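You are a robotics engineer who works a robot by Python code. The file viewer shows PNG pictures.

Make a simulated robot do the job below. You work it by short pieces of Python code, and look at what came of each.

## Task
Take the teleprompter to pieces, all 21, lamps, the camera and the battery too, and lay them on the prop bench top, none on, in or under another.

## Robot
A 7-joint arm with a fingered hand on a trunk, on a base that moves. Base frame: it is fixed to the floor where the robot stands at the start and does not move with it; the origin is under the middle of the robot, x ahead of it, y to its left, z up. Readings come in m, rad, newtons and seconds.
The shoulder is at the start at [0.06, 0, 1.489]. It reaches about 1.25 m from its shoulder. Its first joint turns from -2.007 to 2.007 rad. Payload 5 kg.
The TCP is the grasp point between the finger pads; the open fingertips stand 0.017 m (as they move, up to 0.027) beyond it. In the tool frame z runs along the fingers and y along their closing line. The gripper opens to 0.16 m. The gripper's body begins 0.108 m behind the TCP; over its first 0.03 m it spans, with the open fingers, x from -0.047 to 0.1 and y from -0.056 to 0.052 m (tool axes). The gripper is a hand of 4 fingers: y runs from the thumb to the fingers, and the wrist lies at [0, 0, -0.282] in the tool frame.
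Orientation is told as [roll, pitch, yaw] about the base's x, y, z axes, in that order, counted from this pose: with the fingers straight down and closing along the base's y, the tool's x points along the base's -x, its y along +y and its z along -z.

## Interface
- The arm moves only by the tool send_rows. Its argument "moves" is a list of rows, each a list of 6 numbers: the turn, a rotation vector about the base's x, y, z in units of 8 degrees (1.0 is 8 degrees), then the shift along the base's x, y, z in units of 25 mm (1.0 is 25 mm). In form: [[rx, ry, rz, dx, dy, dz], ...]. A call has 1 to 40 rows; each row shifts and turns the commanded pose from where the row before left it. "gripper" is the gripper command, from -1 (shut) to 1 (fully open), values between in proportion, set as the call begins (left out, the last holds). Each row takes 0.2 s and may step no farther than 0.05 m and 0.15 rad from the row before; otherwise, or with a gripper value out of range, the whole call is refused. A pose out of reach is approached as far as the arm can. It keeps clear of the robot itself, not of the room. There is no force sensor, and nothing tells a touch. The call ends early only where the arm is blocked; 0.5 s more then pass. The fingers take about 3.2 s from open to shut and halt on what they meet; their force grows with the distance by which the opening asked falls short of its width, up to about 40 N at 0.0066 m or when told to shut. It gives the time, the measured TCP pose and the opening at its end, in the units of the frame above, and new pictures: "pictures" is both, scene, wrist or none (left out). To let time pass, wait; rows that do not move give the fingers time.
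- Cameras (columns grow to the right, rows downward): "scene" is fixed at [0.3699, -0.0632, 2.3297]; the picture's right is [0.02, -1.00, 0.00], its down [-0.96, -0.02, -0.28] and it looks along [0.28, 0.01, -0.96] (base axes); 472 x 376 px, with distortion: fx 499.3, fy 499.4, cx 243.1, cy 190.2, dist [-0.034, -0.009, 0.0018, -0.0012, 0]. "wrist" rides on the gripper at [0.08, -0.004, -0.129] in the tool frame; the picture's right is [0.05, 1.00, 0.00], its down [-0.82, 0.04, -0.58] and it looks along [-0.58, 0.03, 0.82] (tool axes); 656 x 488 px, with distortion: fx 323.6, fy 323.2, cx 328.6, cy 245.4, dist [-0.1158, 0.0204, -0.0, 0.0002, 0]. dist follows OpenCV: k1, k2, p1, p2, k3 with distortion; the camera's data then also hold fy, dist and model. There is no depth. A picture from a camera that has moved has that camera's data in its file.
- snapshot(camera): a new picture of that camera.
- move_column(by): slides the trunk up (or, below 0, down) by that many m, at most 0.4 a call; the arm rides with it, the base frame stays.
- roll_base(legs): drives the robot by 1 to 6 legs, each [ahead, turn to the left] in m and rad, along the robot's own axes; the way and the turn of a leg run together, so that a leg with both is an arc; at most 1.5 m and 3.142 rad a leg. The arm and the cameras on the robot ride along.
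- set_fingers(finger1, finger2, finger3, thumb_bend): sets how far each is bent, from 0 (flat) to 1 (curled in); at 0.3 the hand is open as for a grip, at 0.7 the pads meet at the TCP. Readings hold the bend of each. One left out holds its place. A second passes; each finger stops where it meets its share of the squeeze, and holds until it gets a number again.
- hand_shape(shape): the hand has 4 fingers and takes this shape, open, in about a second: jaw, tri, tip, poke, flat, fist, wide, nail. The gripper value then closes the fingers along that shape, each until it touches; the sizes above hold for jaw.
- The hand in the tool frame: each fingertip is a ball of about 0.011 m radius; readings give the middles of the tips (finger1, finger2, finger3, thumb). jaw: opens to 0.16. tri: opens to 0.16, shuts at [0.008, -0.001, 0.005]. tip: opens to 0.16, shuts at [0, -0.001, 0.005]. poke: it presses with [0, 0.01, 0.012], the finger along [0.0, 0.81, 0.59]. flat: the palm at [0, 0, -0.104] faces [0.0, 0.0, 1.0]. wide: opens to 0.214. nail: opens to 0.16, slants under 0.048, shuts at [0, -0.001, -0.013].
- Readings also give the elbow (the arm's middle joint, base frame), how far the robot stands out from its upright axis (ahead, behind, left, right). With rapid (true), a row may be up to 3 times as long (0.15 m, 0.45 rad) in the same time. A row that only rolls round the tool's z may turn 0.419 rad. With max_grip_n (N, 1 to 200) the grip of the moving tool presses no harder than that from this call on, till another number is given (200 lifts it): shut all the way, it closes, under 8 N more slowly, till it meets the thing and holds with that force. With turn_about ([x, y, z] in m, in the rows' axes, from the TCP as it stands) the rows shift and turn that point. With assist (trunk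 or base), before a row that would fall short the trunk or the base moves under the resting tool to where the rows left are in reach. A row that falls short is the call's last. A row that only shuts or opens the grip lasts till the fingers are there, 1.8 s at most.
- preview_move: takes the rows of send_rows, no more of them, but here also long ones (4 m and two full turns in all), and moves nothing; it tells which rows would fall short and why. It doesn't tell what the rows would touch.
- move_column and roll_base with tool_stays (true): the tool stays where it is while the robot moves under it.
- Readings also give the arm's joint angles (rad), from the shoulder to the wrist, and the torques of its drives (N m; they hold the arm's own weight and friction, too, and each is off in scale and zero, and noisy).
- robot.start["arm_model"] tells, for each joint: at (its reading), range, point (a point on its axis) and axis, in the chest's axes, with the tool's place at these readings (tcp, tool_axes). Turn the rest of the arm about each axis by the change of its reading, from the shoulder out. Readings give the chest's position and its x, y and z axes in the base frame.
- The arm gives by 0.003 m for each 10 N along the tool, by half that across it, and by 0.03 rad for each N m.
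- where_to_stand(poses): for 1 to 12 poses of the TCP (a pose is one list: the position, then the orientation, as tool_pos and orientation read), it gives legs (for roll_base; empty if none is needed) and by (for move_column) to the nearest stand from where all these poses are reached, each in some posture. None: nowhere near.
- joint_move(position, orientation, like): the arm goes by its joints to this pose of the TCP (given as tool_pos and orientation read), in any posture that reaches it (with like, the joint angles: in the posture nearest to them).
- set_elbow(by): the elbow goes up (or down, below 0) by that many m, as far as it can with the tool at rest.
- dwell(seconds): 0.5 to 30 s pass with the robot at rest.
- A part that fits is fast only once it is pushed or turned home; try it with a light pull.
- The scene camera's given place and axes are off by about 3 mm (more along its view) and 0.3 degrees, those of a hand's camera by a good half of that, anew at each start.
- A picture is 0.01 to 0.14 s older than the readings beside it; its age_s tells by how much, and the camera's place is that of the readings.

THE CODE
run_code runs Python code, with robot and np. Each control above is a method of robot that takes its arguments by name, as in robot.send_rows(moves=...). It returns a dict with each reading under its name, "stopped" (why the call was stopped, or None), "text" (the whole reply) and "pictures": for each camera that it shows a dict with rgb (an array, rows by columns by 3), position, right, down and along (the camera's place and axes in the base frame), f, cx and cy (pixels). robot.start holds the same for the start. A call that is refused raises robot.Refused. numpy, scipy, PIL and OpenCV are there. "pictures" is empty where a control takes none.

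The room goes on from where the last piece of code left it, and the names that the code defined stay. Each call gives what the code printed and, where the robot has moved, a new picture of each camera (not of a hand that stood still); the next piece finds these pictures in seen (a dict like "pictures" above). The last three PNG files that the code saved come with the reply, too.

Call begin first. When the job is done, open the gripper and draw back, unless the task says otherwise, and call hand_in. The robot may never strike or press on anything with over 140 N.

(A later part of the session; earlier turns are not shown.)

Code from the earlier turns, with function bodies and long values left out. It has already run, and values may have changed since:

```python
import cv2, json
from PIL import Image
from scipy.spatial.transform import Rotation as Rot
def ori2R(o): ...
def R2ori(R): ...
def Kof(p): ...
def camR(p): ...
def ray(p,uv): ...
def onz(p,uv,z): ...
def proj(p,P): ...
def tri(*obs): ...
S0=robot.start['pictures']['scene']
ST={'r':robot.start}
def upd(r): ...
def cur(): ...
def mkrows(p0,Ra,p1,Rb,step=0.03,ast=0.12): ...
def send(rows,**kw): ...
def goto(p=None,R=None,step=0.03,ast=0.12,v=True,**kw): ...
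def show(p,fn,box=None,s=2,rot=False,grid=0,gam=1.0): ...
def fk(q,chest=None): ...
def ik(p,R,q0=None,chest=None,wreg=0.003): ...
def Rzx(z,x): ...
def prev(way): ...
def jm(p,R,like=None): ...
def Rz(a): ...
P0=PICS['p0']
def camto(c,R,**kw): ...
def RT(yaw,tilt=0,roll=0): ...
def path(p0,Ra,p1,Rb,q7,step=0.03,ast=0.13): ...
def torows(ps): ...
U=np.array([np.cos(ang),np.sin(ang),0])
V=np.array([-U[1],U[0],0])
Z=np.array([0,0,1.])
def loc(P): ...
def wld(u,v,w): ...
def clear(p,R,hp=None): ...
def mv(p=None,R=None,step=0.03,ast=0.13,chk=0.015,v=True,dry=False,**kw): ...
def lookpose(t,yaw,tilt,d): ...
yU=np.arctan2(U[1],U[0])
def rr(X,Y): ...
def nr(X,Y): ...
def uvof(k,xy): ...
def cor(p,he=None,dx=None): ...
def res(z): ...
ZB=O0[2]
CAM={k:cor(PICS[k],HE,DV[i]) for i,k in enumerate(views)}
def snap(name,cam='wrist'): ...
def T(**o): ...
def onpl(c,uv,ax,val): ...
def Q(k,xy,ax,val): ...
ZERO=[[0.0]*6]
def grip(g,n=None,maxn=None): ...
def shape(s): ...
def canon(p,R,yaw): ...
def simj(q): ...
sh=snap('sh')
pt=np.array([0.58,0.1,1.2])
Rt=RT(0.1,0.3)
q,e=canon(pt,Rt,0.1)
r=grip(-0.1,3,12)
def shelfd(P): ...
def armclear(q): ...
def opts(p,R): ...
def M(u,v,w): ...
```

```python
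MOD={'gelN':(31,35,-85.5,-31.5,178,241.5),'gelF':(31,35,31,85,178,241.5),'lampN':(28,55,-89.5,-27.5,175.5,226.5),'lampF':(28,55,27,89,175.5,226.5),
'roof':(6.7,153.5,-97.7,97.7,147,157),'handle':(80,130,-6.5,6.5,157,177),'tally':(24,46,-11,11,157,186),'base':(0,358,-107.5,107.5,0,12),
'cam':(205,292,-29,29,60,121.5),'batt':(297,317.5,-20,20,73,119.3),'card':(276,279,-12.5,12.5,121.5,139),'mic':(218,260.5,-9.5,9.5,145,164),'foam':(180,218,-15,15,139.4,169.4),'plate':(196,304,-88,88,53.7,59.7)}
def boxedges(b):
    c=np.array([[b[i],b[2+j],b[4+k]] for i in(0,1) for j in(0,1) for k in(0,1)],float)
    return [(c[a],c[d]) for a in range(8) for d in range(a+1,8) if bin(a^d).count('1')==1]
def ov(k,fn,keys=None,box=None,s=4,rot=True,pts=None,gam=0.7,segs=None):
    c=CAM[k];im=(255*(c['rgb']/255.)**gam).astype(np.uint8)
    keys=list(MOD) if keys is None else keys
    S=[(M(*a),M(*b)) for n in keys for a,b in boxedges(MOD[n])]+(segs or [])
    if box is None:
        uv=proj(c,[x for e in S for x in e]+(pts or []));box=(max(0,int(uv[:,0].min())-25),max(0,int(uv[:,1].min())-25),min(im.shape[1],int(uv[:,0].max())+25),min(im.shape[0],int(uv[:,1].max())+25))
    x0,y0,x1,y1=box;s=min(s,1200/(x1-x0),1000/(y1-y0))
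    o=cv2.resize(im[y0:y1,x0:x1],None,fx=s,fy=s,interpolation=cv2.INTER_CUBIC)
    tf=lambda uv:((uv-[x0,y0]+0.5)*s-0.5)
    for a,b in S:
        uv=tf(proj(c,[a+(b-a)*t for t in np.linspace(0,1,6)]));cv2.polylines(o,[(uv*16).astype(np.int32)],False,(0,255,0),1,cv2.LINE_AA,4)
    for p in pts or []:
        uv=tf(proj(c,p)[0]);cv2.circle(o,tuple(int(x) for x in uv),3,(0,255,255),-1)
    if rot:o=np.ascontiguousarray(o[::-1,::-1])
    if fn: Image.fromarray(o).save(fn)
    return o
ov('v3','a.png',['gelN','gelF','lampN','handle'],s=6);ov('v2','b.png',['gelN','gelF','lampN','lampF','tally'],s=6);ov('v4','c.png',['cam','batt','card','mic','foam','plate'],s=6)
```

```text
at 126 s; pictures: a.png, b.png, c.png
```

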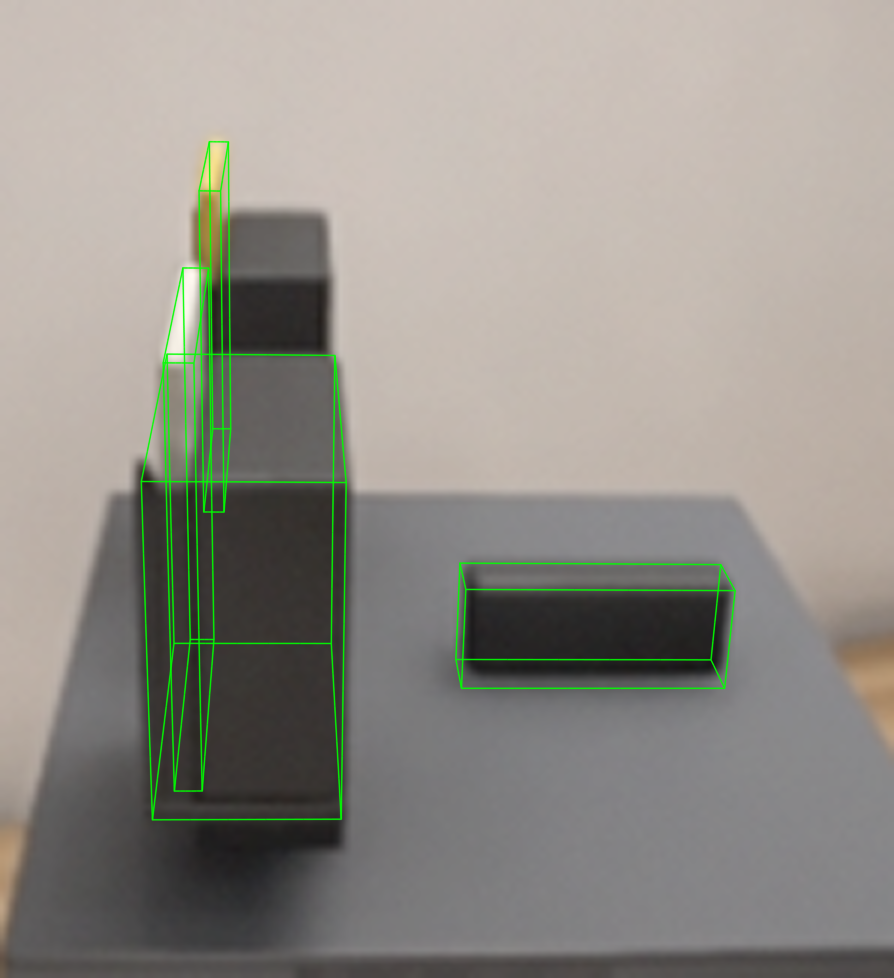

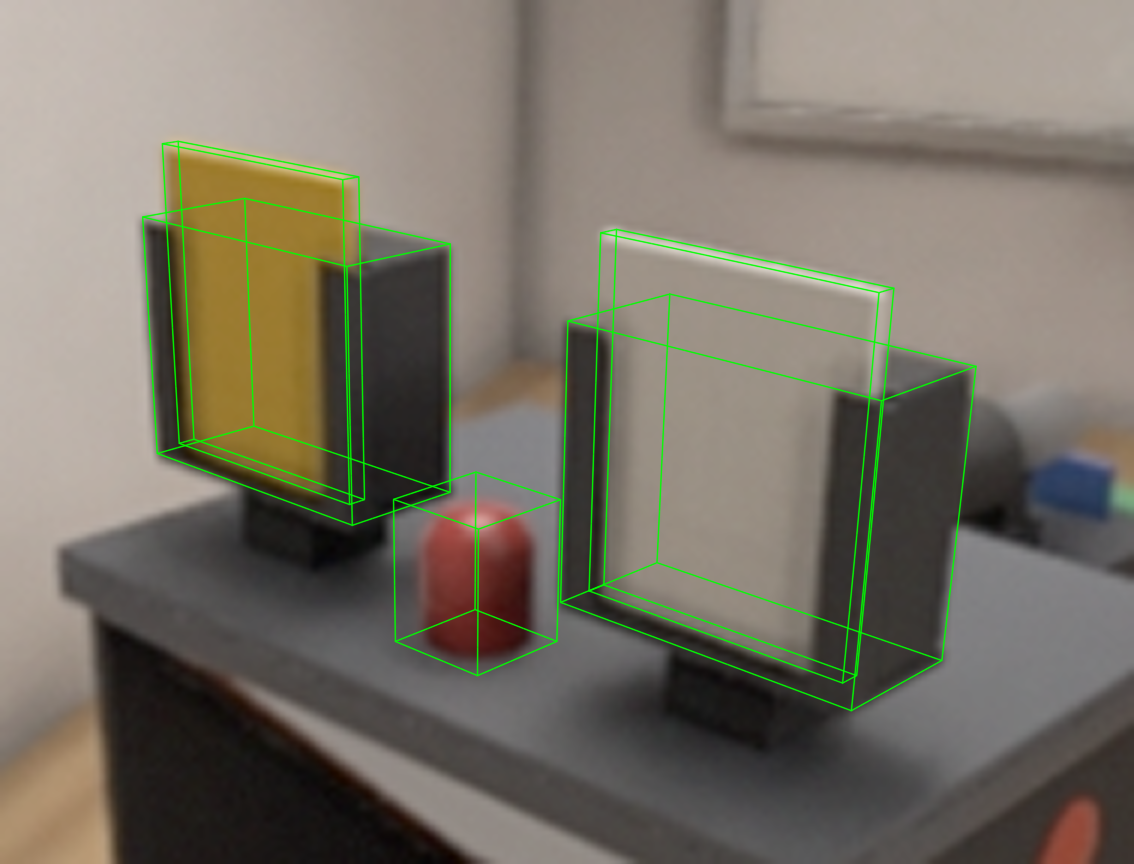

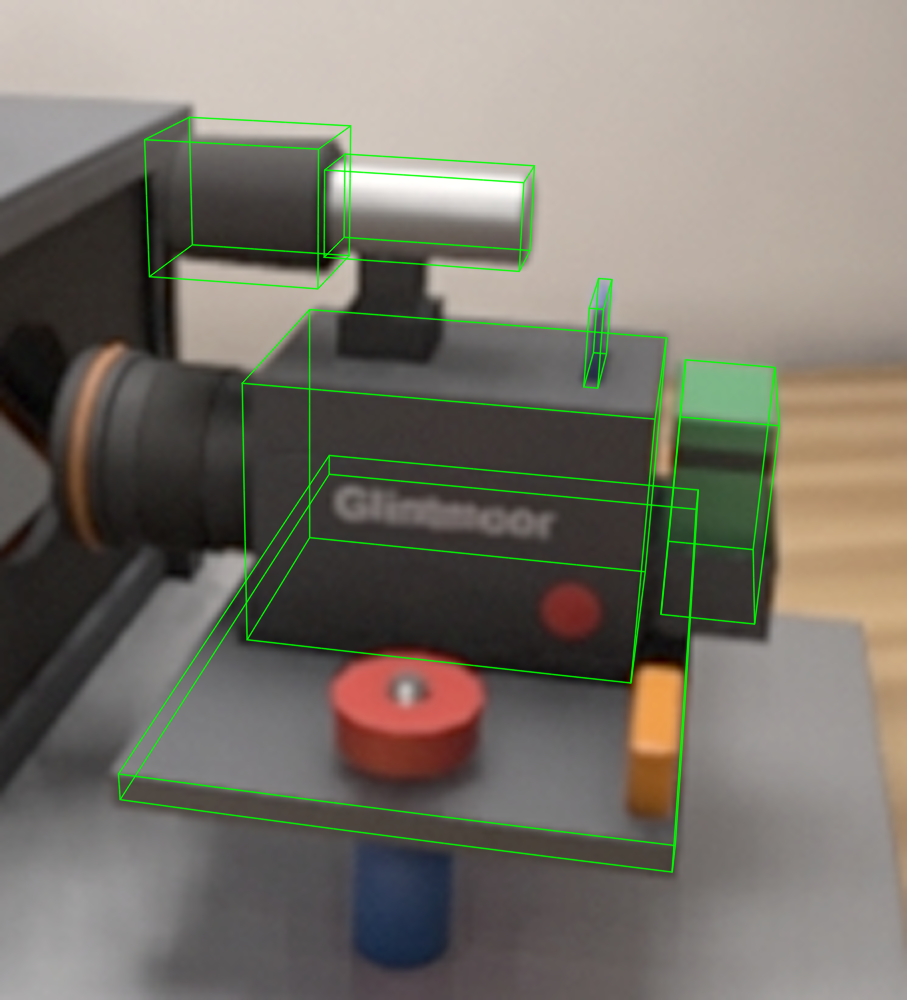

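```python
ST['cmd']=(pt.copy(),Rt.copy())
def send(rows,**kw):
    r=None
    for i in range(0,len(rows),40):
        ch=rows[i:i+40];r=upd(robot.send_rows(moves=ch,**kw));p,R=ST['cmd']
        for w in ch: p=p+np.array(w[3:])*0.025;R=Rot.from_rotvec(np.array(w[:3])*np.radians(8)).as_matrix()@R
        ST['cmd']=(p,R)
        if r.get('stopped') or 'short' in r['text'] or np.linalg.norm(p-cur()[0])>0.02:
            print('SHORT/STOP',r['text'].split('\n')[-2:]);ST['cmd']=cur();r['stopped']=r.get('stopped') or 'short';break
    return r
def terr():
    p,R=cur();return np.round((p-ST['cmd'][0])@np.c_[U,V,Z]*1000,1),np.round(Rot.from_matrix(R@ST['cmd'][1].T).as_rotvec()@np.c_[U,V,Z],3)
PO=np.array([0,-0.0014,0.0048])
def pinch():
    p,R=cur();f=np.array(ST['r']['fingertips']);return p+R@(f[1]+f[3])/2
def stat(tag=''):
    r=ST['r'];e,a=terr()
    print(tag,'pinch',np.round(pinch(),4),'loc',np.round(loc(pinch())*1000,1),'err',e,a,'w',r['gripper_width'],'q',np.round(r['joint angles'],2),'t',r['clock'])
def mv(p=None,R=None,step=0.03,ast=0.13,chk=0.015,v=True,dry=False,**kw):
    p0,Ra=ST['cmd'];p=p0 if p is None else np.array(p,float);R=Ra if R is None else R
    ps,tw=path(p0,Ra,p,R,ST['r']['joint angles'][6],step,ast)
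    cs=[clear(*x) for x in ps[1:]];m={k:round(float(min(c[k] for c in cs)),3) for k in cs[0]}
    if dry:print(m,tw)
    elif chk is not None and min(m.values())<chk: raise Exception('clearance %s'%m)
    elif min(m['shelf'],m['wall'],m['rwall'])<0.0: raise Exception('clearance %s'%m)
    rows=torows(ps)
    if np.linalg.norm(p-p0)>0.04 or Rot.from_matrix(R@Ra.T).magnitude()>0.15 or dry:
        k=int(np.ceil(len(ps)/39));pv=robot.preview_move(moves=torows(ps[:-1:k]+[ps[-1]]))['text']
        if dry: print(pv.split('\n')[0]);return
        if not pv.startswith('every'): raise Exception(pv)
    r=send(rows,**kw)
    if v: stat()
    if r['stopped']: raise Exception('stopped')
    return r
def mp(c,R=None,po=None,**kw):
    R=ST['cmd'][1] if R is None else R
    return mv(np.array(c)-R@(PO if po is None else po),R,**kw)
def rel(d,step=0.004,**kw):
    kw.setdefault('chk',None);return mv(ST['cmd'][0]+np.array(d,float),step=step,**kw)
def fine(c,R,po=None,tol=0.0005,n=3,v=True):
    tgt=np.array(c)-R@(PO if po is None else po)
    for i in range(n):
        p,Rm_=cur();d=tgt-p;rv=Rot.from_matrix(R@Rm_.T).as_rotvec()
        if np.linalg.norm(d)<tol and np.linalg.norm(rv)<0.006:break
        assert np.linalg.norm(d)<0.01
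        send([list(map(float,np.r_[0.8*rv/np.radians(8),0.9*d/0.025]))]+ZERO)
    if v:stat('fine')
def wid(w,n=2,maxn=None): return grip(np.clip(w/0.08-1,-1,1),n,maxn)
RG=RT(yU+np.pi,0.785)
mv([0.62,-0.05,1.17],RT(-1.8,0.2));mv([0.66,-0.12,1.13],RT(-3.6,0.4))
mp(M(33+40,-58.5,237+45),RG)
snap('g1');ov('g1','a.png',['gelN','lampN'],box=(0,0,656,488),s=2)
```

```text
pinch [ 0.6191 -0.0487  1.166 ] loc [  52.  -165.2  385.5] err [-1.6  0.2  0.4] [ 0.001 -0.004 -0.   ] w 0.0719 q [-0.26  0.34 -0.3   1.79 -0.12  1.07  0.26] t 129.0
Traceback (most recent call last):
  File "code33", line 51, in <module>
    mv([0.62,-0.05,1.17],RT(-1.8,0.2));mv([0.66,-0.12,1.13],RT(-3.6,0.4))
                                       ~~^^^^^^^^^^^^^^^^^^^^^^^^^^^^^^^^
  File "code33", line 25, in mv
    elif chk is not None and min(m.values())<chk: raise Exception('clearance %s'%m)
                                                  ^^^^^^^^^^^^^^^^^^^^^^^^^^^^^^^^^
Exception: clearance {'hood': 0.08, 'cam': 0.15, 'shelf': -0.063, 'wall': 0.182, 'rwall': 0.506, 'bench': 0.331}
at 129 s; pictures: scene, wrist
```

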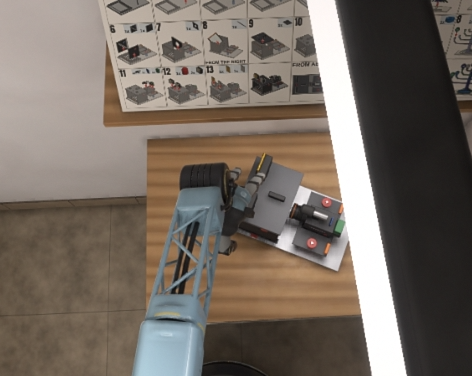

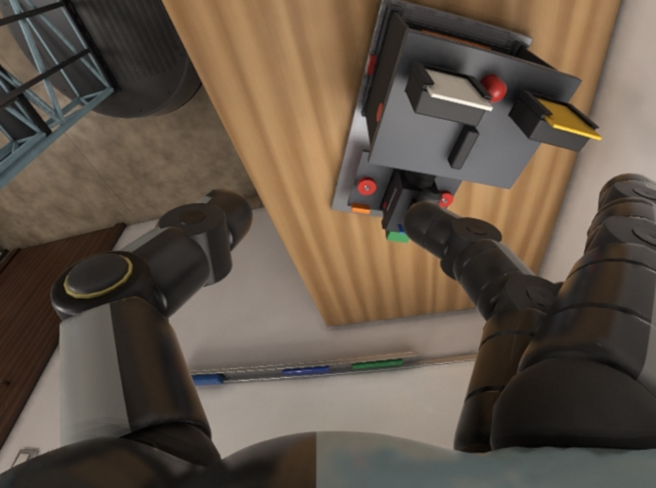

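```python
mv([0.62,-0.12,1.13],RT(yU+np.pi,0.0))
mv([0.66,-0.12,1.10],RG)
mp(M(33+40,-58.5,237+45),RG)
snap('g1');ov('g1','a.png',['gelN','lampN'],box=(0,0,656,488),s=2)
```

```text
pinch [ 0.6224 -0.121   1.1246] loc [ 118.5 -136.5  344.1] err [-0.4  1.1 -1. ] [-0.002 -0.004  0.004] w 0.0719 q [ 0.39  0.37  0.25  1.83 -0.11  0.96 -2.88] t 134.2
 pinch [ 0.6634 -0.1163  1.0965] loc [ 99.6 -99.9 316. ] err [-1.9  0.3 -0.1] [ 0.    -0.004  0.   ] w 0.0719 q [ 1.3   0.96  1.23  1.82 -0.13  0.83 -3.  ] t 136.4
 pinch [ 0.7077 -0.1056  1.0618] loc [ 73.9 -62.3 281.3] err [ 0.3 -3.8 -0.7] [-0.001 -0.002  0.002] w 0.072 q [ 1.22  1.11  1.27  1.73 -0.34  0.83 -2.86] t 137.5
at 138 s; pictures: scene, wrist, a.png
```

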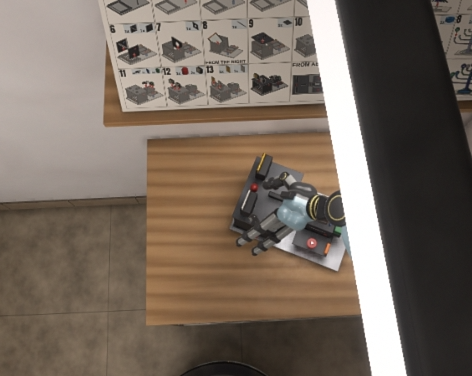

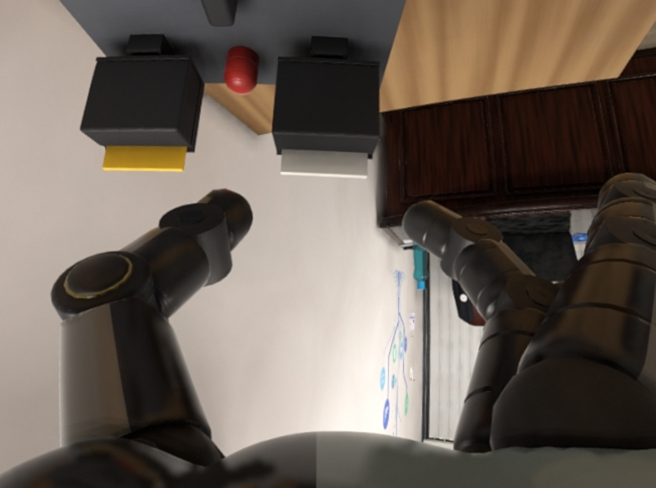

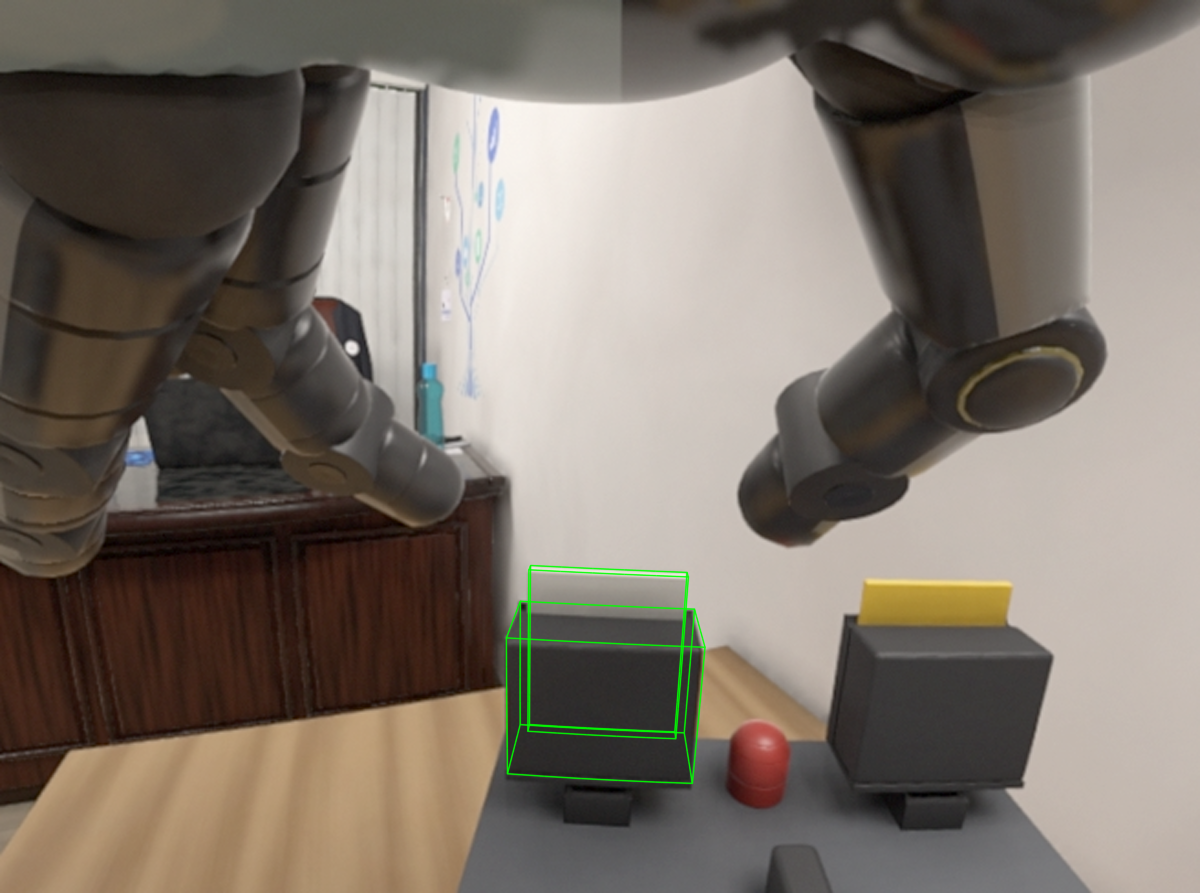

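```python
def Rx(a):return Rot.from_rotvec([a,0,0]).as_matrix()
def Ry(a):return Rot.from_rotvec([0,a,0]).as_matrix()
def tips():
    p,R=cur();return np.round(loc(p+np.array(ST['r']['fingertips'])@R.T)*1000,1)
RG2=RG@Rx(-0.029)
mp(M(33,-58.5,258),RG2,chk=None,step=0.01);fine(M(33,-58.5,258),RG2)
rel(-Z*0.0205);fine(M(33,-58.5,237.5),RG2);print(tips())
snap('g1');ov('g1','a.png',['gelN','lampN'],box=(150,100,500,330),s=4,pts=[M(*t) for t in tips()[[1,3]]])
```

```text
pinch [ 0.7259 -0.0705  1.0375] loc [ 34.7 -57.6 257. ] err [ 1.1  0.8 -1. ] [ 0.    -0.    -0.002] w 0.072 q [ 1.17  1.21  1.32  1.72 -0.48  0.83 -2.73] t 139.1
fine pinch [ 0.7262 -0.0713  1.0379] loc [ 35.3 -57.1 257.4] err [ 0.6  1.6 -1. ] [-0.001  0.    -0.004] w 0.072 q [ 1.17  1.22  1.32  1.71 -0.48  0.83 -2.73] t 140.9
 pinch [ 0.7248 -0.071   1.0185] loc [ 35.6 -58.5 238. ] err [0.9 0.2 0.1] [-0.001  0.    -0.004] w 0.072 q [ 1.17  1.23  1.3   1.72 -0.5   0.82 -2.74] t 142.6
fine pinch [ 0.7261 -0.0684  1.0185] loc [ 32.7 -58.2 238. ] err [-1.   0.4 -0.5] [ 0.    -0.001 -0.002] w 0.072 q [ 1.16  1.23  1.3   1.72 -0.5   0.81 -2.74] t 144.5
[[  69.2 -184.2  233.5]
 [  32.5 -105.9  238.3]
 [  27.6 -183.8  275.5]
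 [  32.8  -10.5  237.7]]
at 145 s; pictures: scene, wrist, a.png
```

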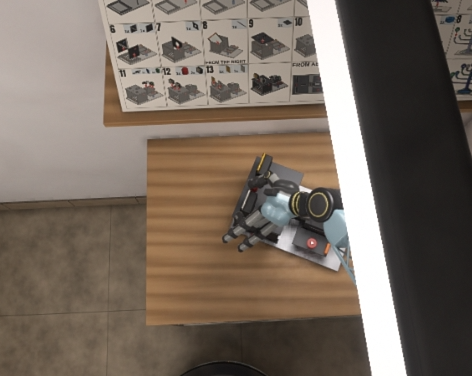

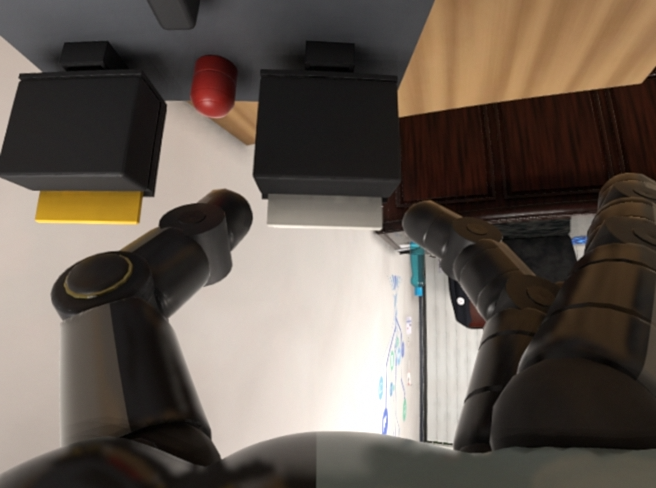

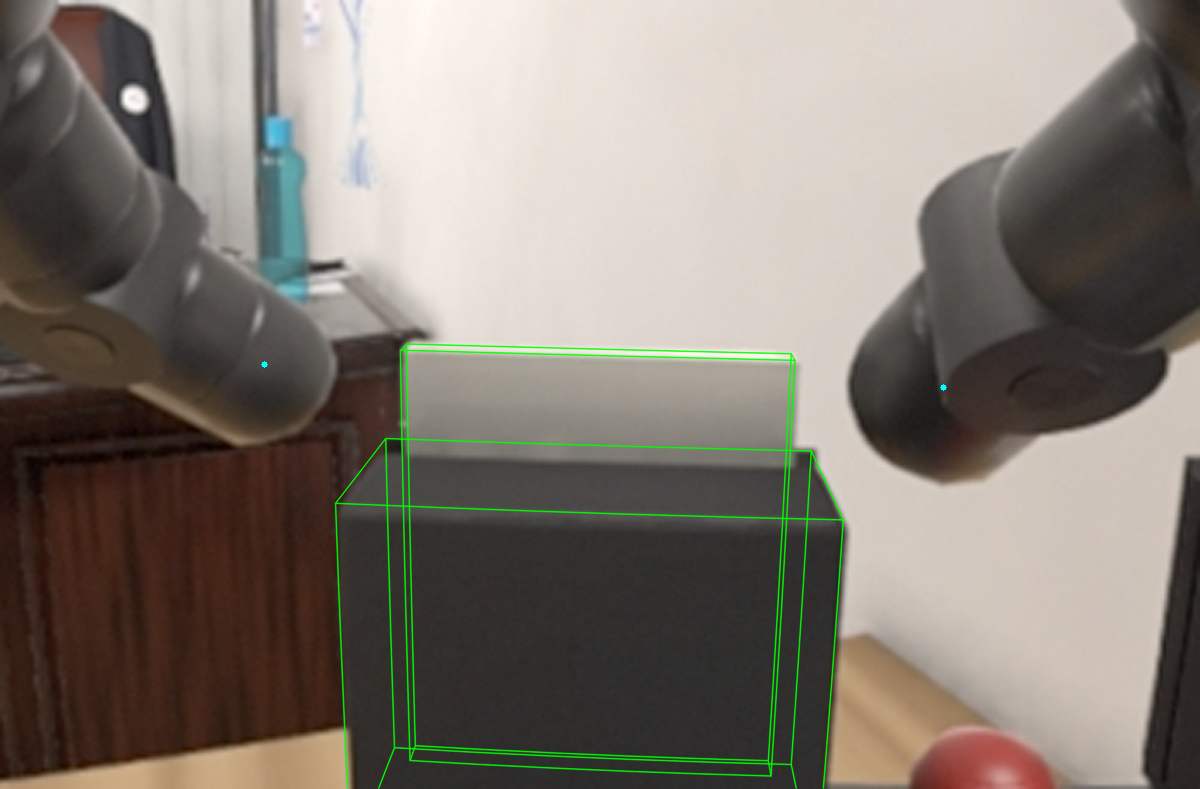

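```python
PO=np.array([0,0,0.0048])
def pinch():
    p,R=cur();f=np.array(ST['r']['fingertips']);return p+R@((f[1]+f[3])/2+[0,0.0014,0])
rel(V*0.001-Z*0.0005)
r=grip(-1,8,10);stat('closed');print(tips(),r['joint torques'])
snap('g2')
r=rel(Z*0.012,step=0.002);print(tips(),r['joint torques'])
snap('g3')
Image.fromarray(np.vstack([ov(k,None,['gelN','lampN'],box=(200,40,460,260),s=3) for k in('g2','g3')])).save('a.png')
```

```text
pinch [ 0.7262 -0.069   1.0192] loc [ 33.2 -57.9 238.7] err [-0.4  1.1  0.7] [-0.001 -0.001 -0.001] w 0.072 q [ 1.16  1.23  1.3   1.72 -0.5   0.82 -2.74] t 145.0
closed pinch [ 0.7258 -0.0687  1.019 ] loc [ 33.  -58.3 238.5] err [-0.3  1.3  0.4] [ 0.    -0.001 -0.002] w 0.0491 q [ 1.16  1.23  1.3   1.72 -0.5   0.82 -2.74] t 147.8
[[  55.6 -152.3  219.5]
 [  33.1  -92.5  238.1]
 [  14.2 -152.9  262.4]
 [  33.   -21.3  238.8]] [4.85, -36.84, 16.71, -7.17, 1.28, -0.32, -0.12]
 pinch [ 0.7253 -0.0677  1.031 ] loc [ 32.3 -59.1 250.5] err [-1.   0.5  0.4] [-0.001 -0.001 -0.001] w 0.0493 q [ 1.16  1.22  1.31  1.71 -0.49  0.83 -2.74] t 149.6
[[  55.  -153.2  231.7]
 [  32.4  -93.4  250.1]
 [  13.6 -153.7  274.5]
 [  32.2  -22.1  250.8]] [4.27, -36.84, 14.53, -7.96, 1.13, -0.39, -0.42]
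at 150 s; pictures: scene, wrist, a.png
```

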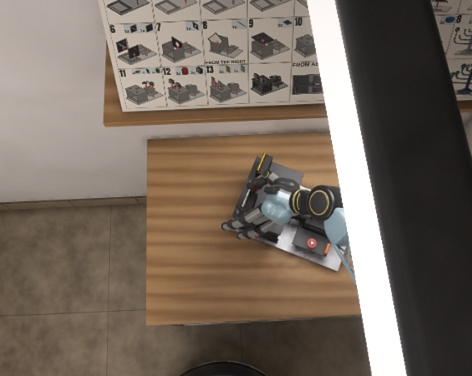

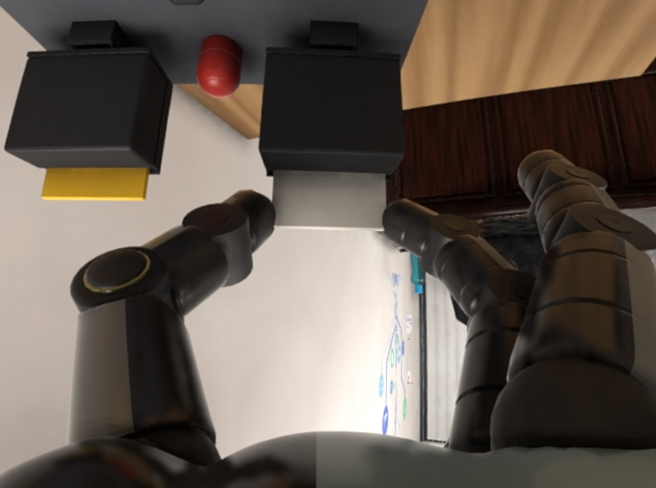

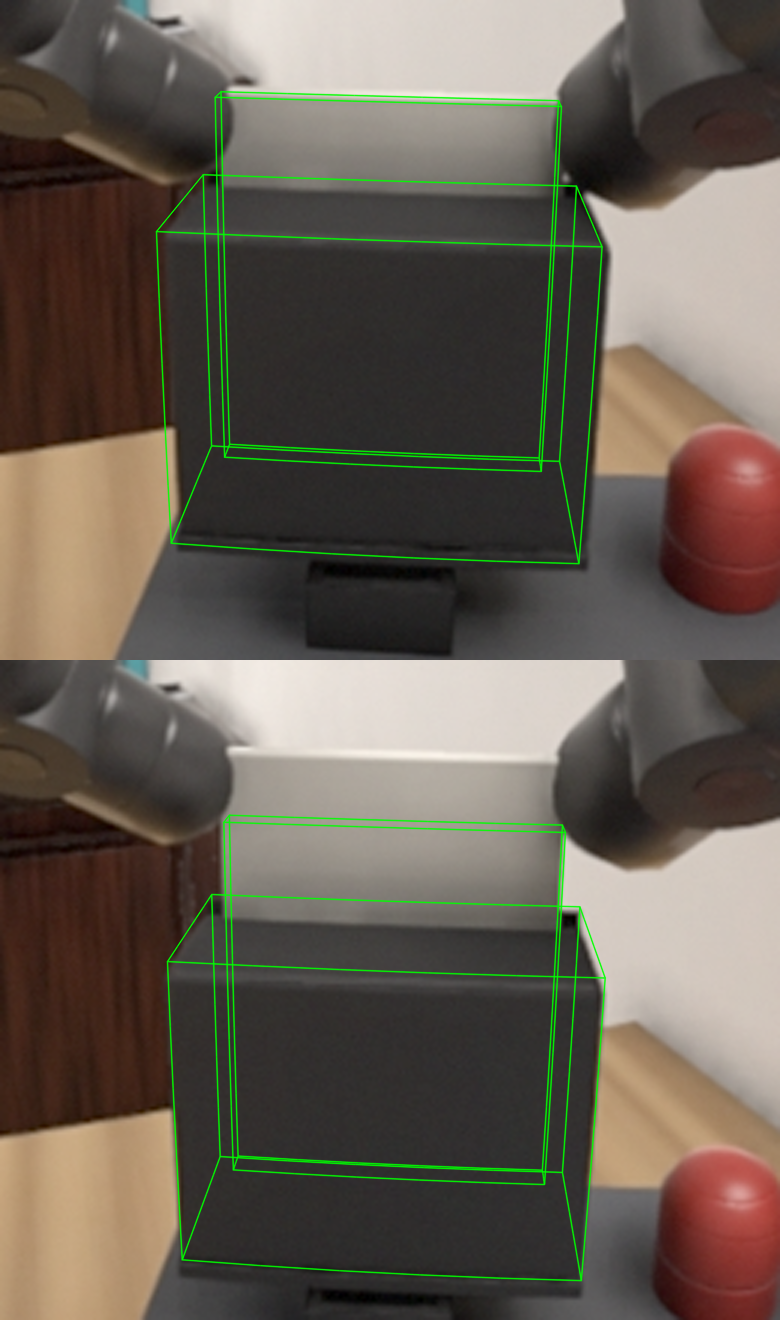

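```python
rel(Z*0.052,step=0.005);snap('g3')
mp(M(60,-150,315),step=0.02)
mp([0.55,-0.25,1.02],RT(0.6,0.4),step=0.02,ast=0.08)
mp([0.53,-0.31,0.90],RT(0,0),step=0.02,ast=0.08)
snap('g4');show('g3','a.png',rot=True,s=1.5);show('g4','b.png',s=2,grid=20)
```

```text
pinch [ 0.7233 -0.0685  1.0822] loc [ 33.7 -60.7 301.7] err [ 0.4 -1.1 -0.4] [ 0.    -0.001 -0.002] w 0.0491 q [ 1.18  1.17  1.37  1.7  -0.45  0.88 -2.71] t 152.2
 pinch [ 0.6307 -0.0614  1.0954] loc [  59.8 -149.8  314.9] err [-0.5  0.6 -0.2] [ 0.002  0.    -0.003] w 0.0491 q [ 1.36  1.11  1.44  1.95 -0.44  0.8  -2.68] t 153.6
 pinch [ 0.5499 -0.249   1.0178] loc [ 263.9 -159.2  237.3] err [-0.8  0.1 -2.3] [-0.001 -0.002  0.001] w 0.0491 q [ 1.49  0.72  1.12  2.12 -0.55  0.54 -2.26] t 156.4
Traceback (most recent call last):
  File "code37", line 5, in <module>
    mp([0.53,-0.31,0.90],RT(0,0),step=0.02,ast=0.08)
    ~~^^^^^^^^^^^^^^^^^^^^^^^^^^^^^^^^^^^^^^^^^^^^^^
  File "code33", line 38, in mp
    return mv(np.array(c)-R@(PO if po is None else po),R,**kw)
  File "code33", line 25, in mv
    elif chk is not None and min(m.values())<chk: raise Exception('clearance %s'%m)
                                                  ^^^^^^^^^^^^^^^^^^^^^^^^^^^^^^^^^
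Exception: clearance {'hood': 0.076, 'cam': -0.001, 'shelf': 0.235, 'wall': 0.402, 'rwall': 0.33, 'bench': 0.117}
at 156 s; pictures: scene, wrist
```

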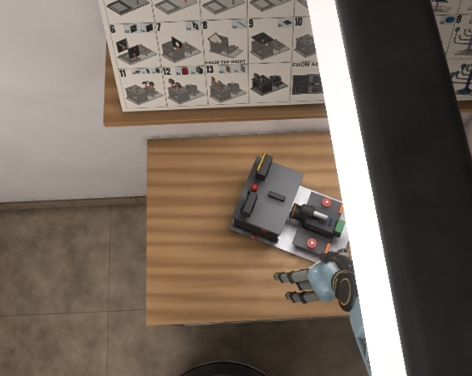

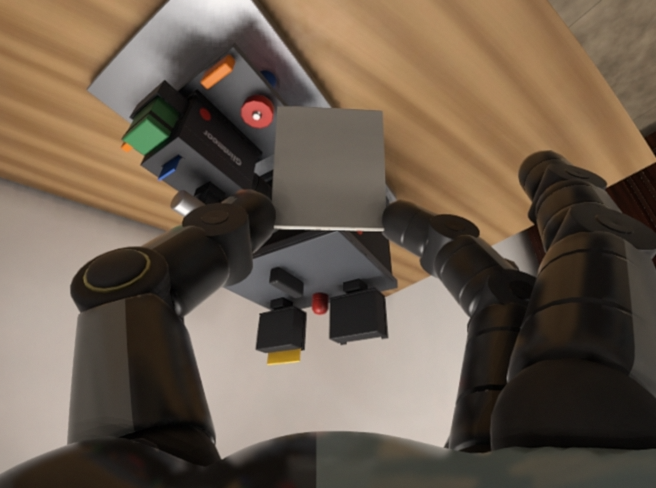

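```python
MOD['hood']=(10,150,-95,95,12,150);MOD['lens']=(153,205,-27,27,63,118);MOD['plate']=(196,304,-88,88,12,77)
PRES=set(MOD)-{'gelN'}
PLACED={}
def handpts():
    f=np.array(ST['r']['fingertips']);out=[]
    for i,t in enumerate(f):
        b=np.array([t[0],0.028,-0.105]) if i<3 else np.array([0,-0.025,-0.10])
        L=0.125;d=np.linalg.norm(t-b);h=np.sqrt(max(0,(0.135**2-d**2)))/2*0.85
        e=(t-b)/d;nrm=np.array([0,e[2],-e[1]])*(1 if i<3 else -1)
        if i==3:h=max(h,0.02)+0.012
        for s in np.linspace(0,1,7): out.append(np.r_[b+(t-b)*s+nrm*h*4*s*(1-s),(0.0105 if i<3 else 0.013)+0.005*(1-s)])
    out+=[(0.085,0,-0.135,0.025),(0.05,0,-0.14,0.03),(0,0,-0.14,0.058),(0,0,-0.21,0.045),(0,0,-0.282,0.062)]
    return np.array(out)
def boxd(L,a,b): return np.linalg.norm(np.maximum(0,np.maximum(np.array(a)-L,L-np.array(b))),axis=1)
def clear(p,R,hp=None):
    hp=handpts() if hp is None else hp
    P=p+hp[:,:3]@R.T;L=loc(P);out={}
    out['tp']=min([(boxd(L,np.array(MOD[k][0::2])/1000,np.array(MOD[k][1::2])/1000)-hp[:,3]).min() for k in PRES])
    out['placed']=min([1]+[(boxd(P,(b[0],b[2],ZB),(b[1],b[3],ZB+b[4]))-hp[:,3]).min() for b in PLACED.values()])
    out['shelf']=(shelfd(P)-hp[:,3]).min()
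    out['wall']=(1.01-0.06*P[:,1]-P[:,0]-hp[:,3]).min();out['rwall']=(P[:,1]+np.where(P[:,2]>0.92,0.755,0.79)-hp[:,3]).min();out['bench']=(P[:,2]-ZB-hp[:,3]).min()
    return out
mp([0.52,-0.31,0.86],RT(0,0),step=0.02,ast=0.08)
snap('g4');show('g4','b.png',s=2,grid=20)
print(clear([0.52,-0.31,0.80],RT(0,0)))
```

```text
pinch [ 0.5191 -0.3094  0.8585] loc [ 331.3 -166.6   78. ] err [ 0.2 -0.8 -1.7] [ 0.002  0.001 -0.005] w 0.0491 q [ 0.93  0.76  0.47  2.01 -0.67  0.53 -1.54] t 158.9
{'tp': np.float64(0.0327712094772955), 'placed': 1, 'shelf': np.float64(0.329996173450711), 'wall': np.float64(0.44659999999999994), 'rwall': np.float64(0.383), 'bench': np.float64(0.003100000000000115)}
at 159 s; pictures: scene, wrist, b.png
```

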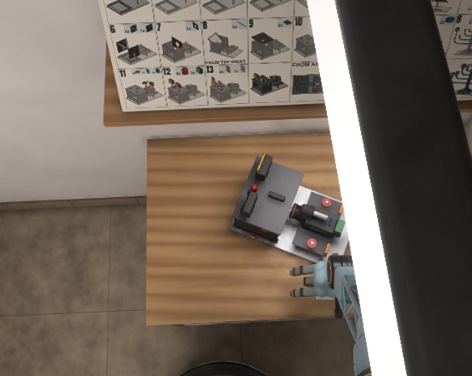

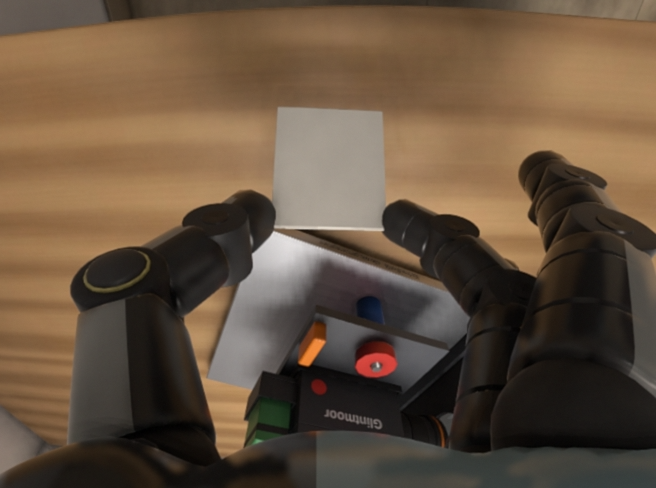

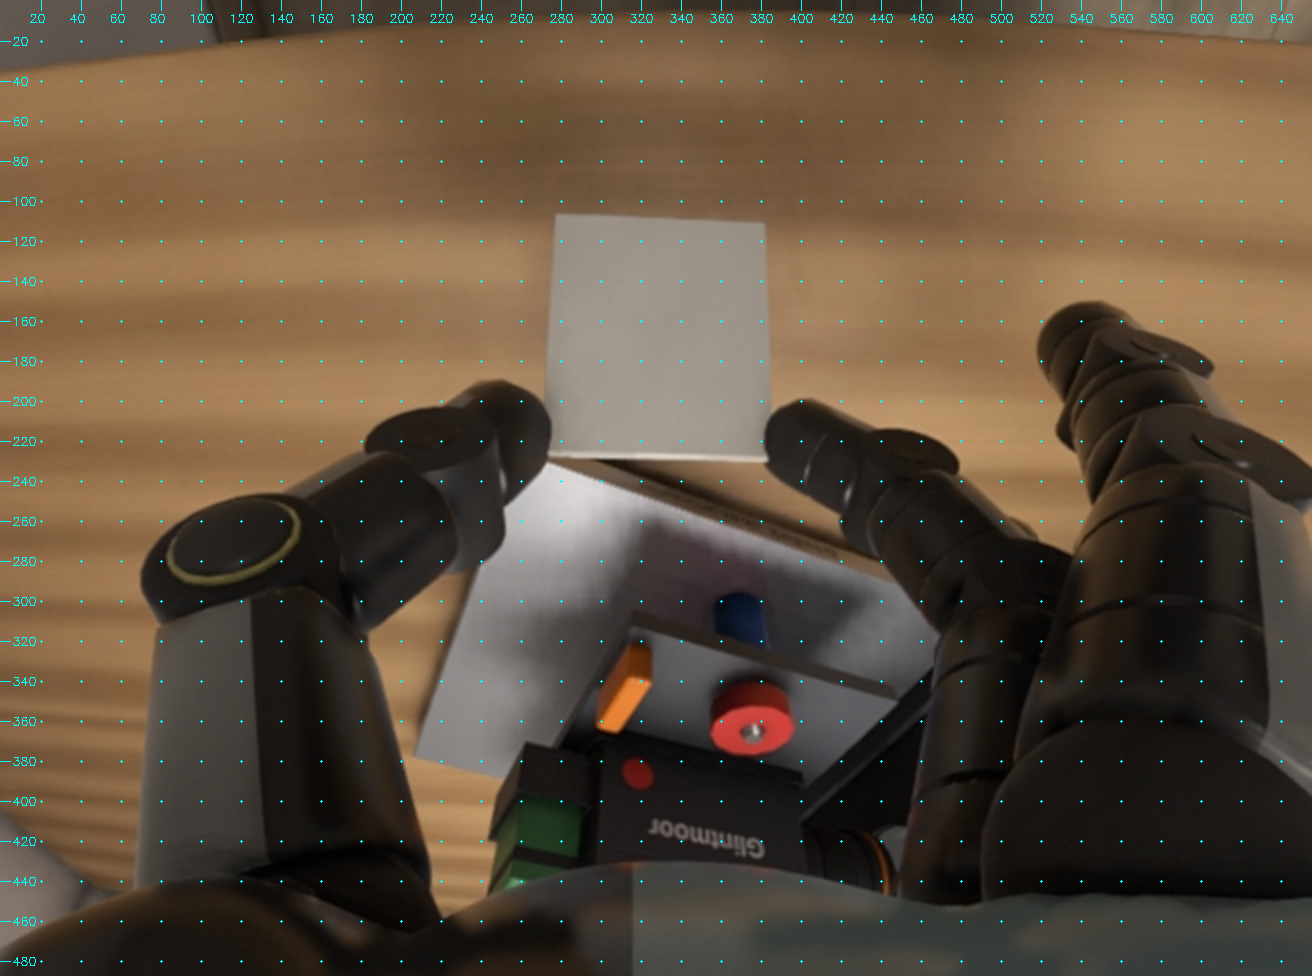

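```python
def arc_down(edge,dirv,L,a0,h1,R,n=8):
    # edge: point on bench; dirv: horizontal unit vector from edge to pinch
    a1=np.arcsin((h1-0.002)/L);ps=[ST['cmd']]
    for a in np.linspace(a0,a1,n):
        c=np.array(edge)+dirv*L*np.cos(a)+Z*(0.002+L*np.sin(a));ps.append((c-R@PO,R))
    send(torows(ps)+ZERO);stat('arc')
edge=np.array([0.47,-0.31,ZB]);dv=np.array([1.,0,0]);L=0.061;R=RT(0,0)
mp(edge+dv*L*0.707+Z*0.05,R,chk=None,step=0.006)
arc_down(edge,dv,L,np.radians(45),0.016,R)
print(tips());snap('g5');show('g5','a.png',box=(150,40,500,300),s=3)
```

```text
pinch [ 0.5133 -0.3094  0.8291] loc [ 333.4 -172.1   48.6] err [-0.2  0.2 -1.6] [ 0.002 -0.002 -0.003] w 0.0491 q [ 0.9   0.8   0.43  2.01 -0.7   0.48 -1.52] t 160.3
arc pinch [ 0.5309 -0.3083  0.7941] loc [ 326.1 -155.9   13.6] err [-1.7  1.2 -2.6] [-0.001 -0.001 -0.003] w 0.0491 q [ 0.85  0.87  0.39  1.96 -0.73  0.45 -1.49] t 162.5
[[ 248.4 -216.5   13.6]
 [ 294.2 -168.2   12.5]
 [ 226.8 -161.    14.7]
 [ 360.6 -142.6   14.8]]
at 162 s; pictures: scene, wrist, a.png
```

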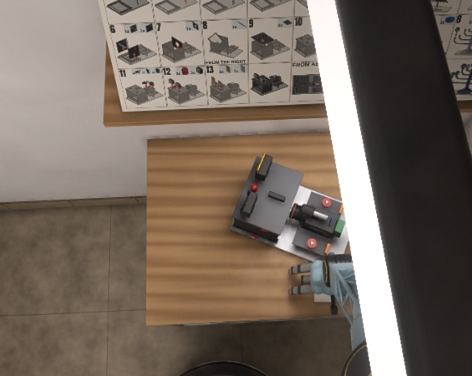

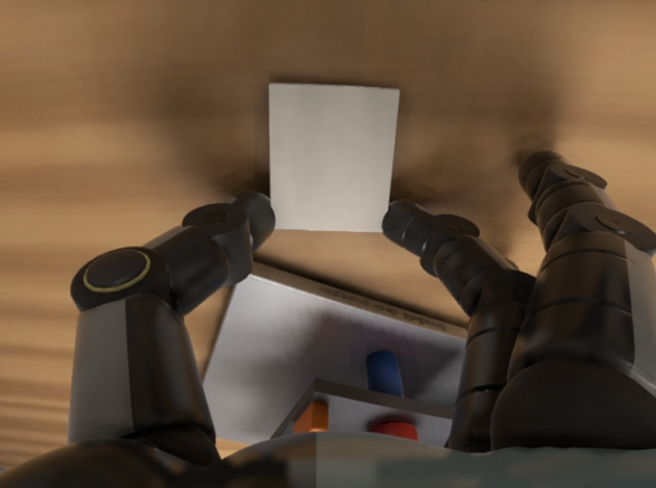

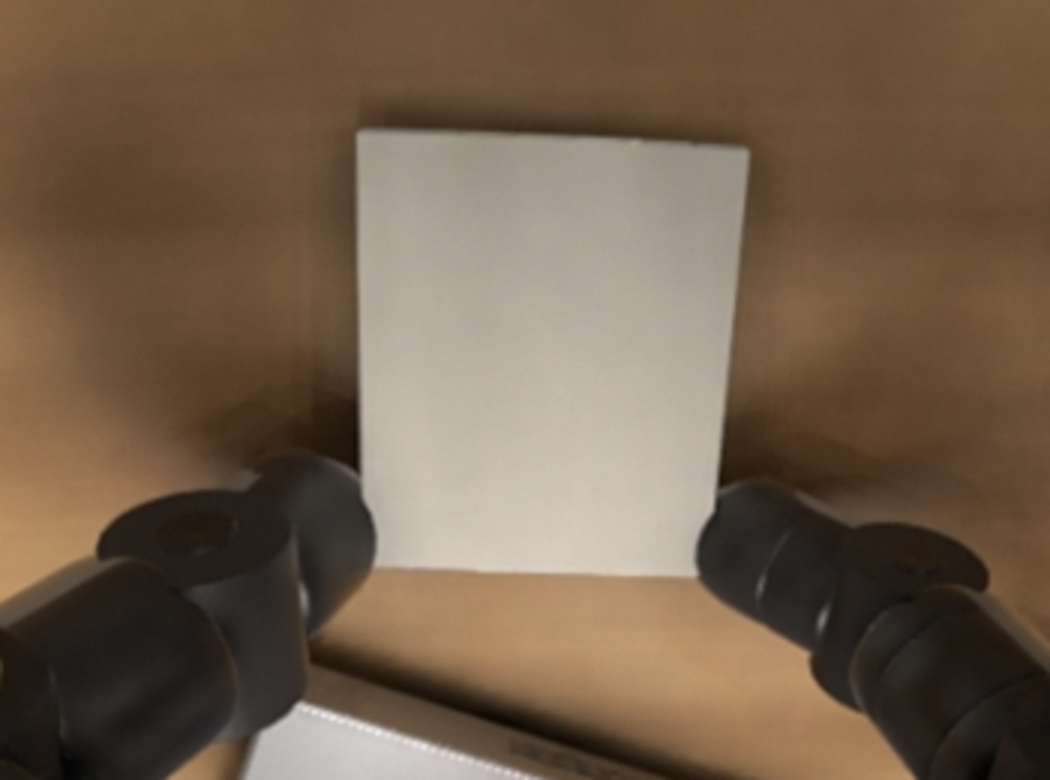

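```python
wid(0.072,4);rel(Z*0.06,step=0.012);snap('g6');show('g6','a.png',s=1.5)
PLACED['gelN']=(0.467,0.535,-0.338,-0.282,0.004)
mv([0.56,-0.25,1.08],RT(0.4,0.3))
mp(M(90,-60,310),RG2)
mp(M(33,58,262),RG2,step=0.015,chk=0.005)
print(armclear(ST['r']['joint angles']))
fine(M(33,58,262),RG2)
snap('g1');ov('g1','b.png',['gelF','lampF'],box=(150,60,500,300),s=3.4,pts=[M(*t) for t in tips()[[1,3]]]);print(tips())
```

```text
pinch [ 0.5293 -0.3108  0.8527] loc [ 329.  -156.6   72.2] err [ 1.2  0.8 -3.8] [ 0.002 -0.002 -0.003] w 0.0708 q [ 0.91  0.78  0.46  1.98 -0.67  0.54 -1.55] t 166.1
 pinch [ 0.5608 -0.2517  1.0741] loc [ 262.6 -148.   293.6] err [ 2.5  1.  -1.2] [-0.003 -0.001 -0.001] w 0.0709 q [ 1.39  0.53  1.05  2.06 -0.4   0.62 -2.12] t 168.2
 pinch [ 0.7026 -0.1236  1.0889] loc [ 92.7 -60.6 308.4] err [ 2.4  0.  -1.3] [ 0.002 -0.002 -0.001] w 0.0709 q [ 1.25  1.14  1.35  1.69 -0.39  0.94 -2.81] t 170.3
 pinch [ 0.8354 -0.1096  1.0394] loc [ 32.6  58.6 258.9] err [-0.7  1.3 -2.8] [ 0.     0.001 -0.002] w 0.0709 q [ 0.98  1.3   1.3   1.32 -0.48  1.03 -2.81] t 172.7
0.081
fine pinch [ 0.8314 -0.1094  1.0422] loc [ 33.8  54.9 261.7] err [-1.  -0.4 -3.1] [ 0.006 -0.001  0.005] w 0.0709 q [ 0.99  1.3   1.31  1.32 -0.48  1.04 -2.81] t 174.5
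[[ 71.1 -67.9 256.4]
 [ 34.2   9.9 262.1]
 [ 28.6 -67.8 298.1]
 [ 33.4 102.7 261.3]]
at 174 s; pictures: scene, wrist, a.png, b.png
```

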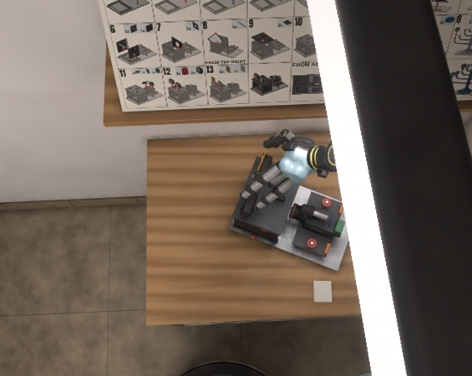

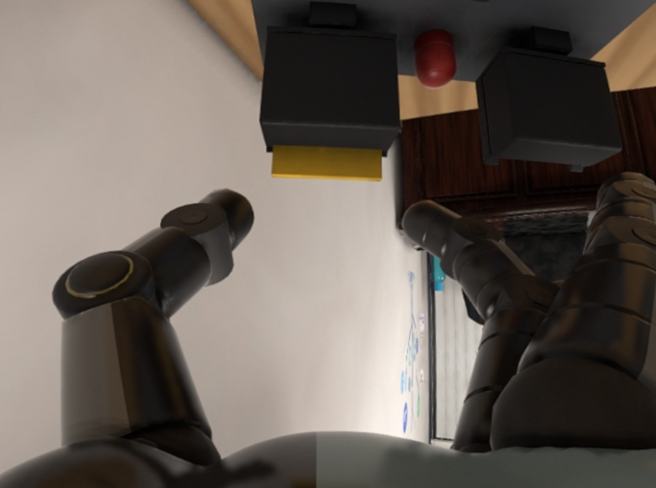

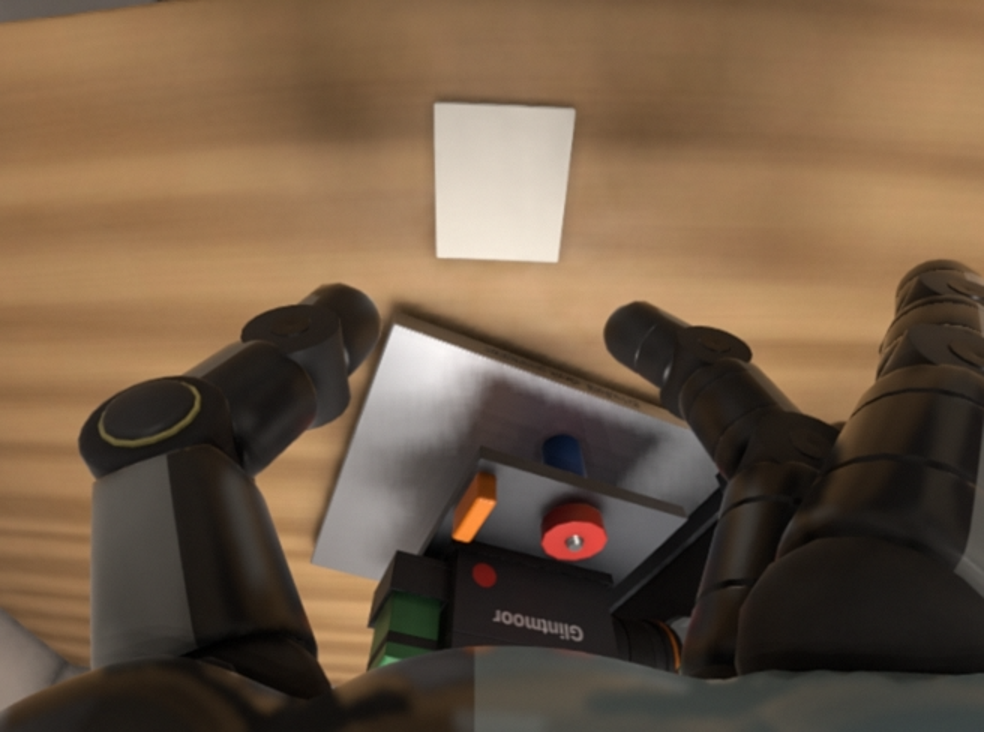

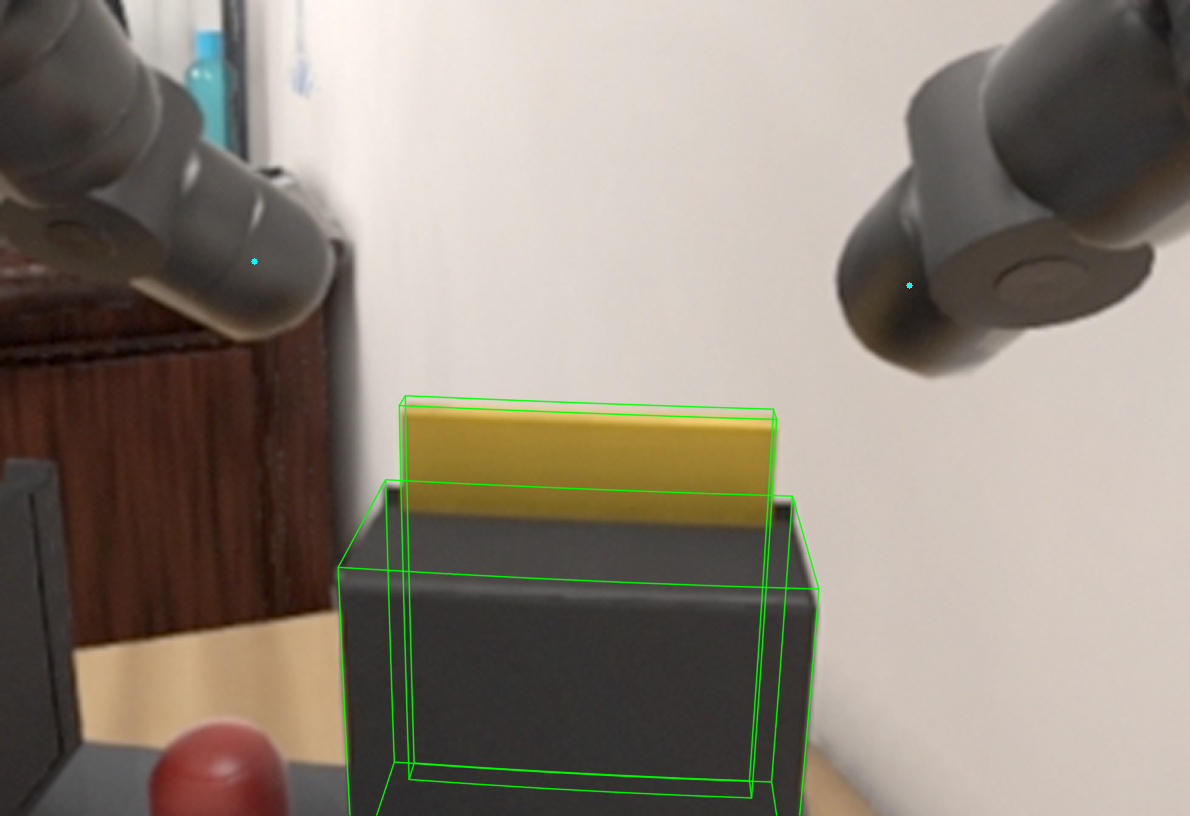

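```python
def sf(**k):
    r=upd(robot.set_fingers(**k));print('sf',k,'w',r['gripper_width'],r['bend'],r['fingertips']);return r
sf(finger1=0,finger3=0)
sf(finger2=0.58,thumb_bend=0.58)
sf(finger2=0.52,thumb_bend=0.52)
print(tips())
```

```text
sf {'finger1': 0, 'finger3': 0} w 0.1632 [0.0, 0.52, 0.01, 0.52] [[0.0301, 0.1261, -0.0161], [0.0002, 0.0456, 0.0057], [-0.0296, 0.1238, -0.0134], [0.0006, -0.0471, 0.0039]]
sf {'finger2': 0.58, 'thumb_bend': 0.58} w 0.1542 [0.0, 0.57, 0.01, 0.57] [[0.0301, 0.1261, -0.0161], [0.0002, 0.0366, 0.0052], [-0.0296, 0.1238, -0.0134], [0.0008, -0.0383, 0.0033]]
sf {'finger2': 0.52, 'thumb_bend': 0.52} w 0.163 [0.0, 0.52, 0.01, 0.52] [[0.0301, 0.1261, -0.0161], [0.0001, 0.0463, 0.006], [-0.0296, 0.1238, -0.0134], [-0.0005, -0.0488, 0.0041]]
[[ 73.  -69.7 257.8]
 [ 34.1   9.2 261.8]
 [ 28.7 -67.8 298. ]
 [ 32.5 104.3 261.9]]
at 177 s; pictures: scene, wrist
```

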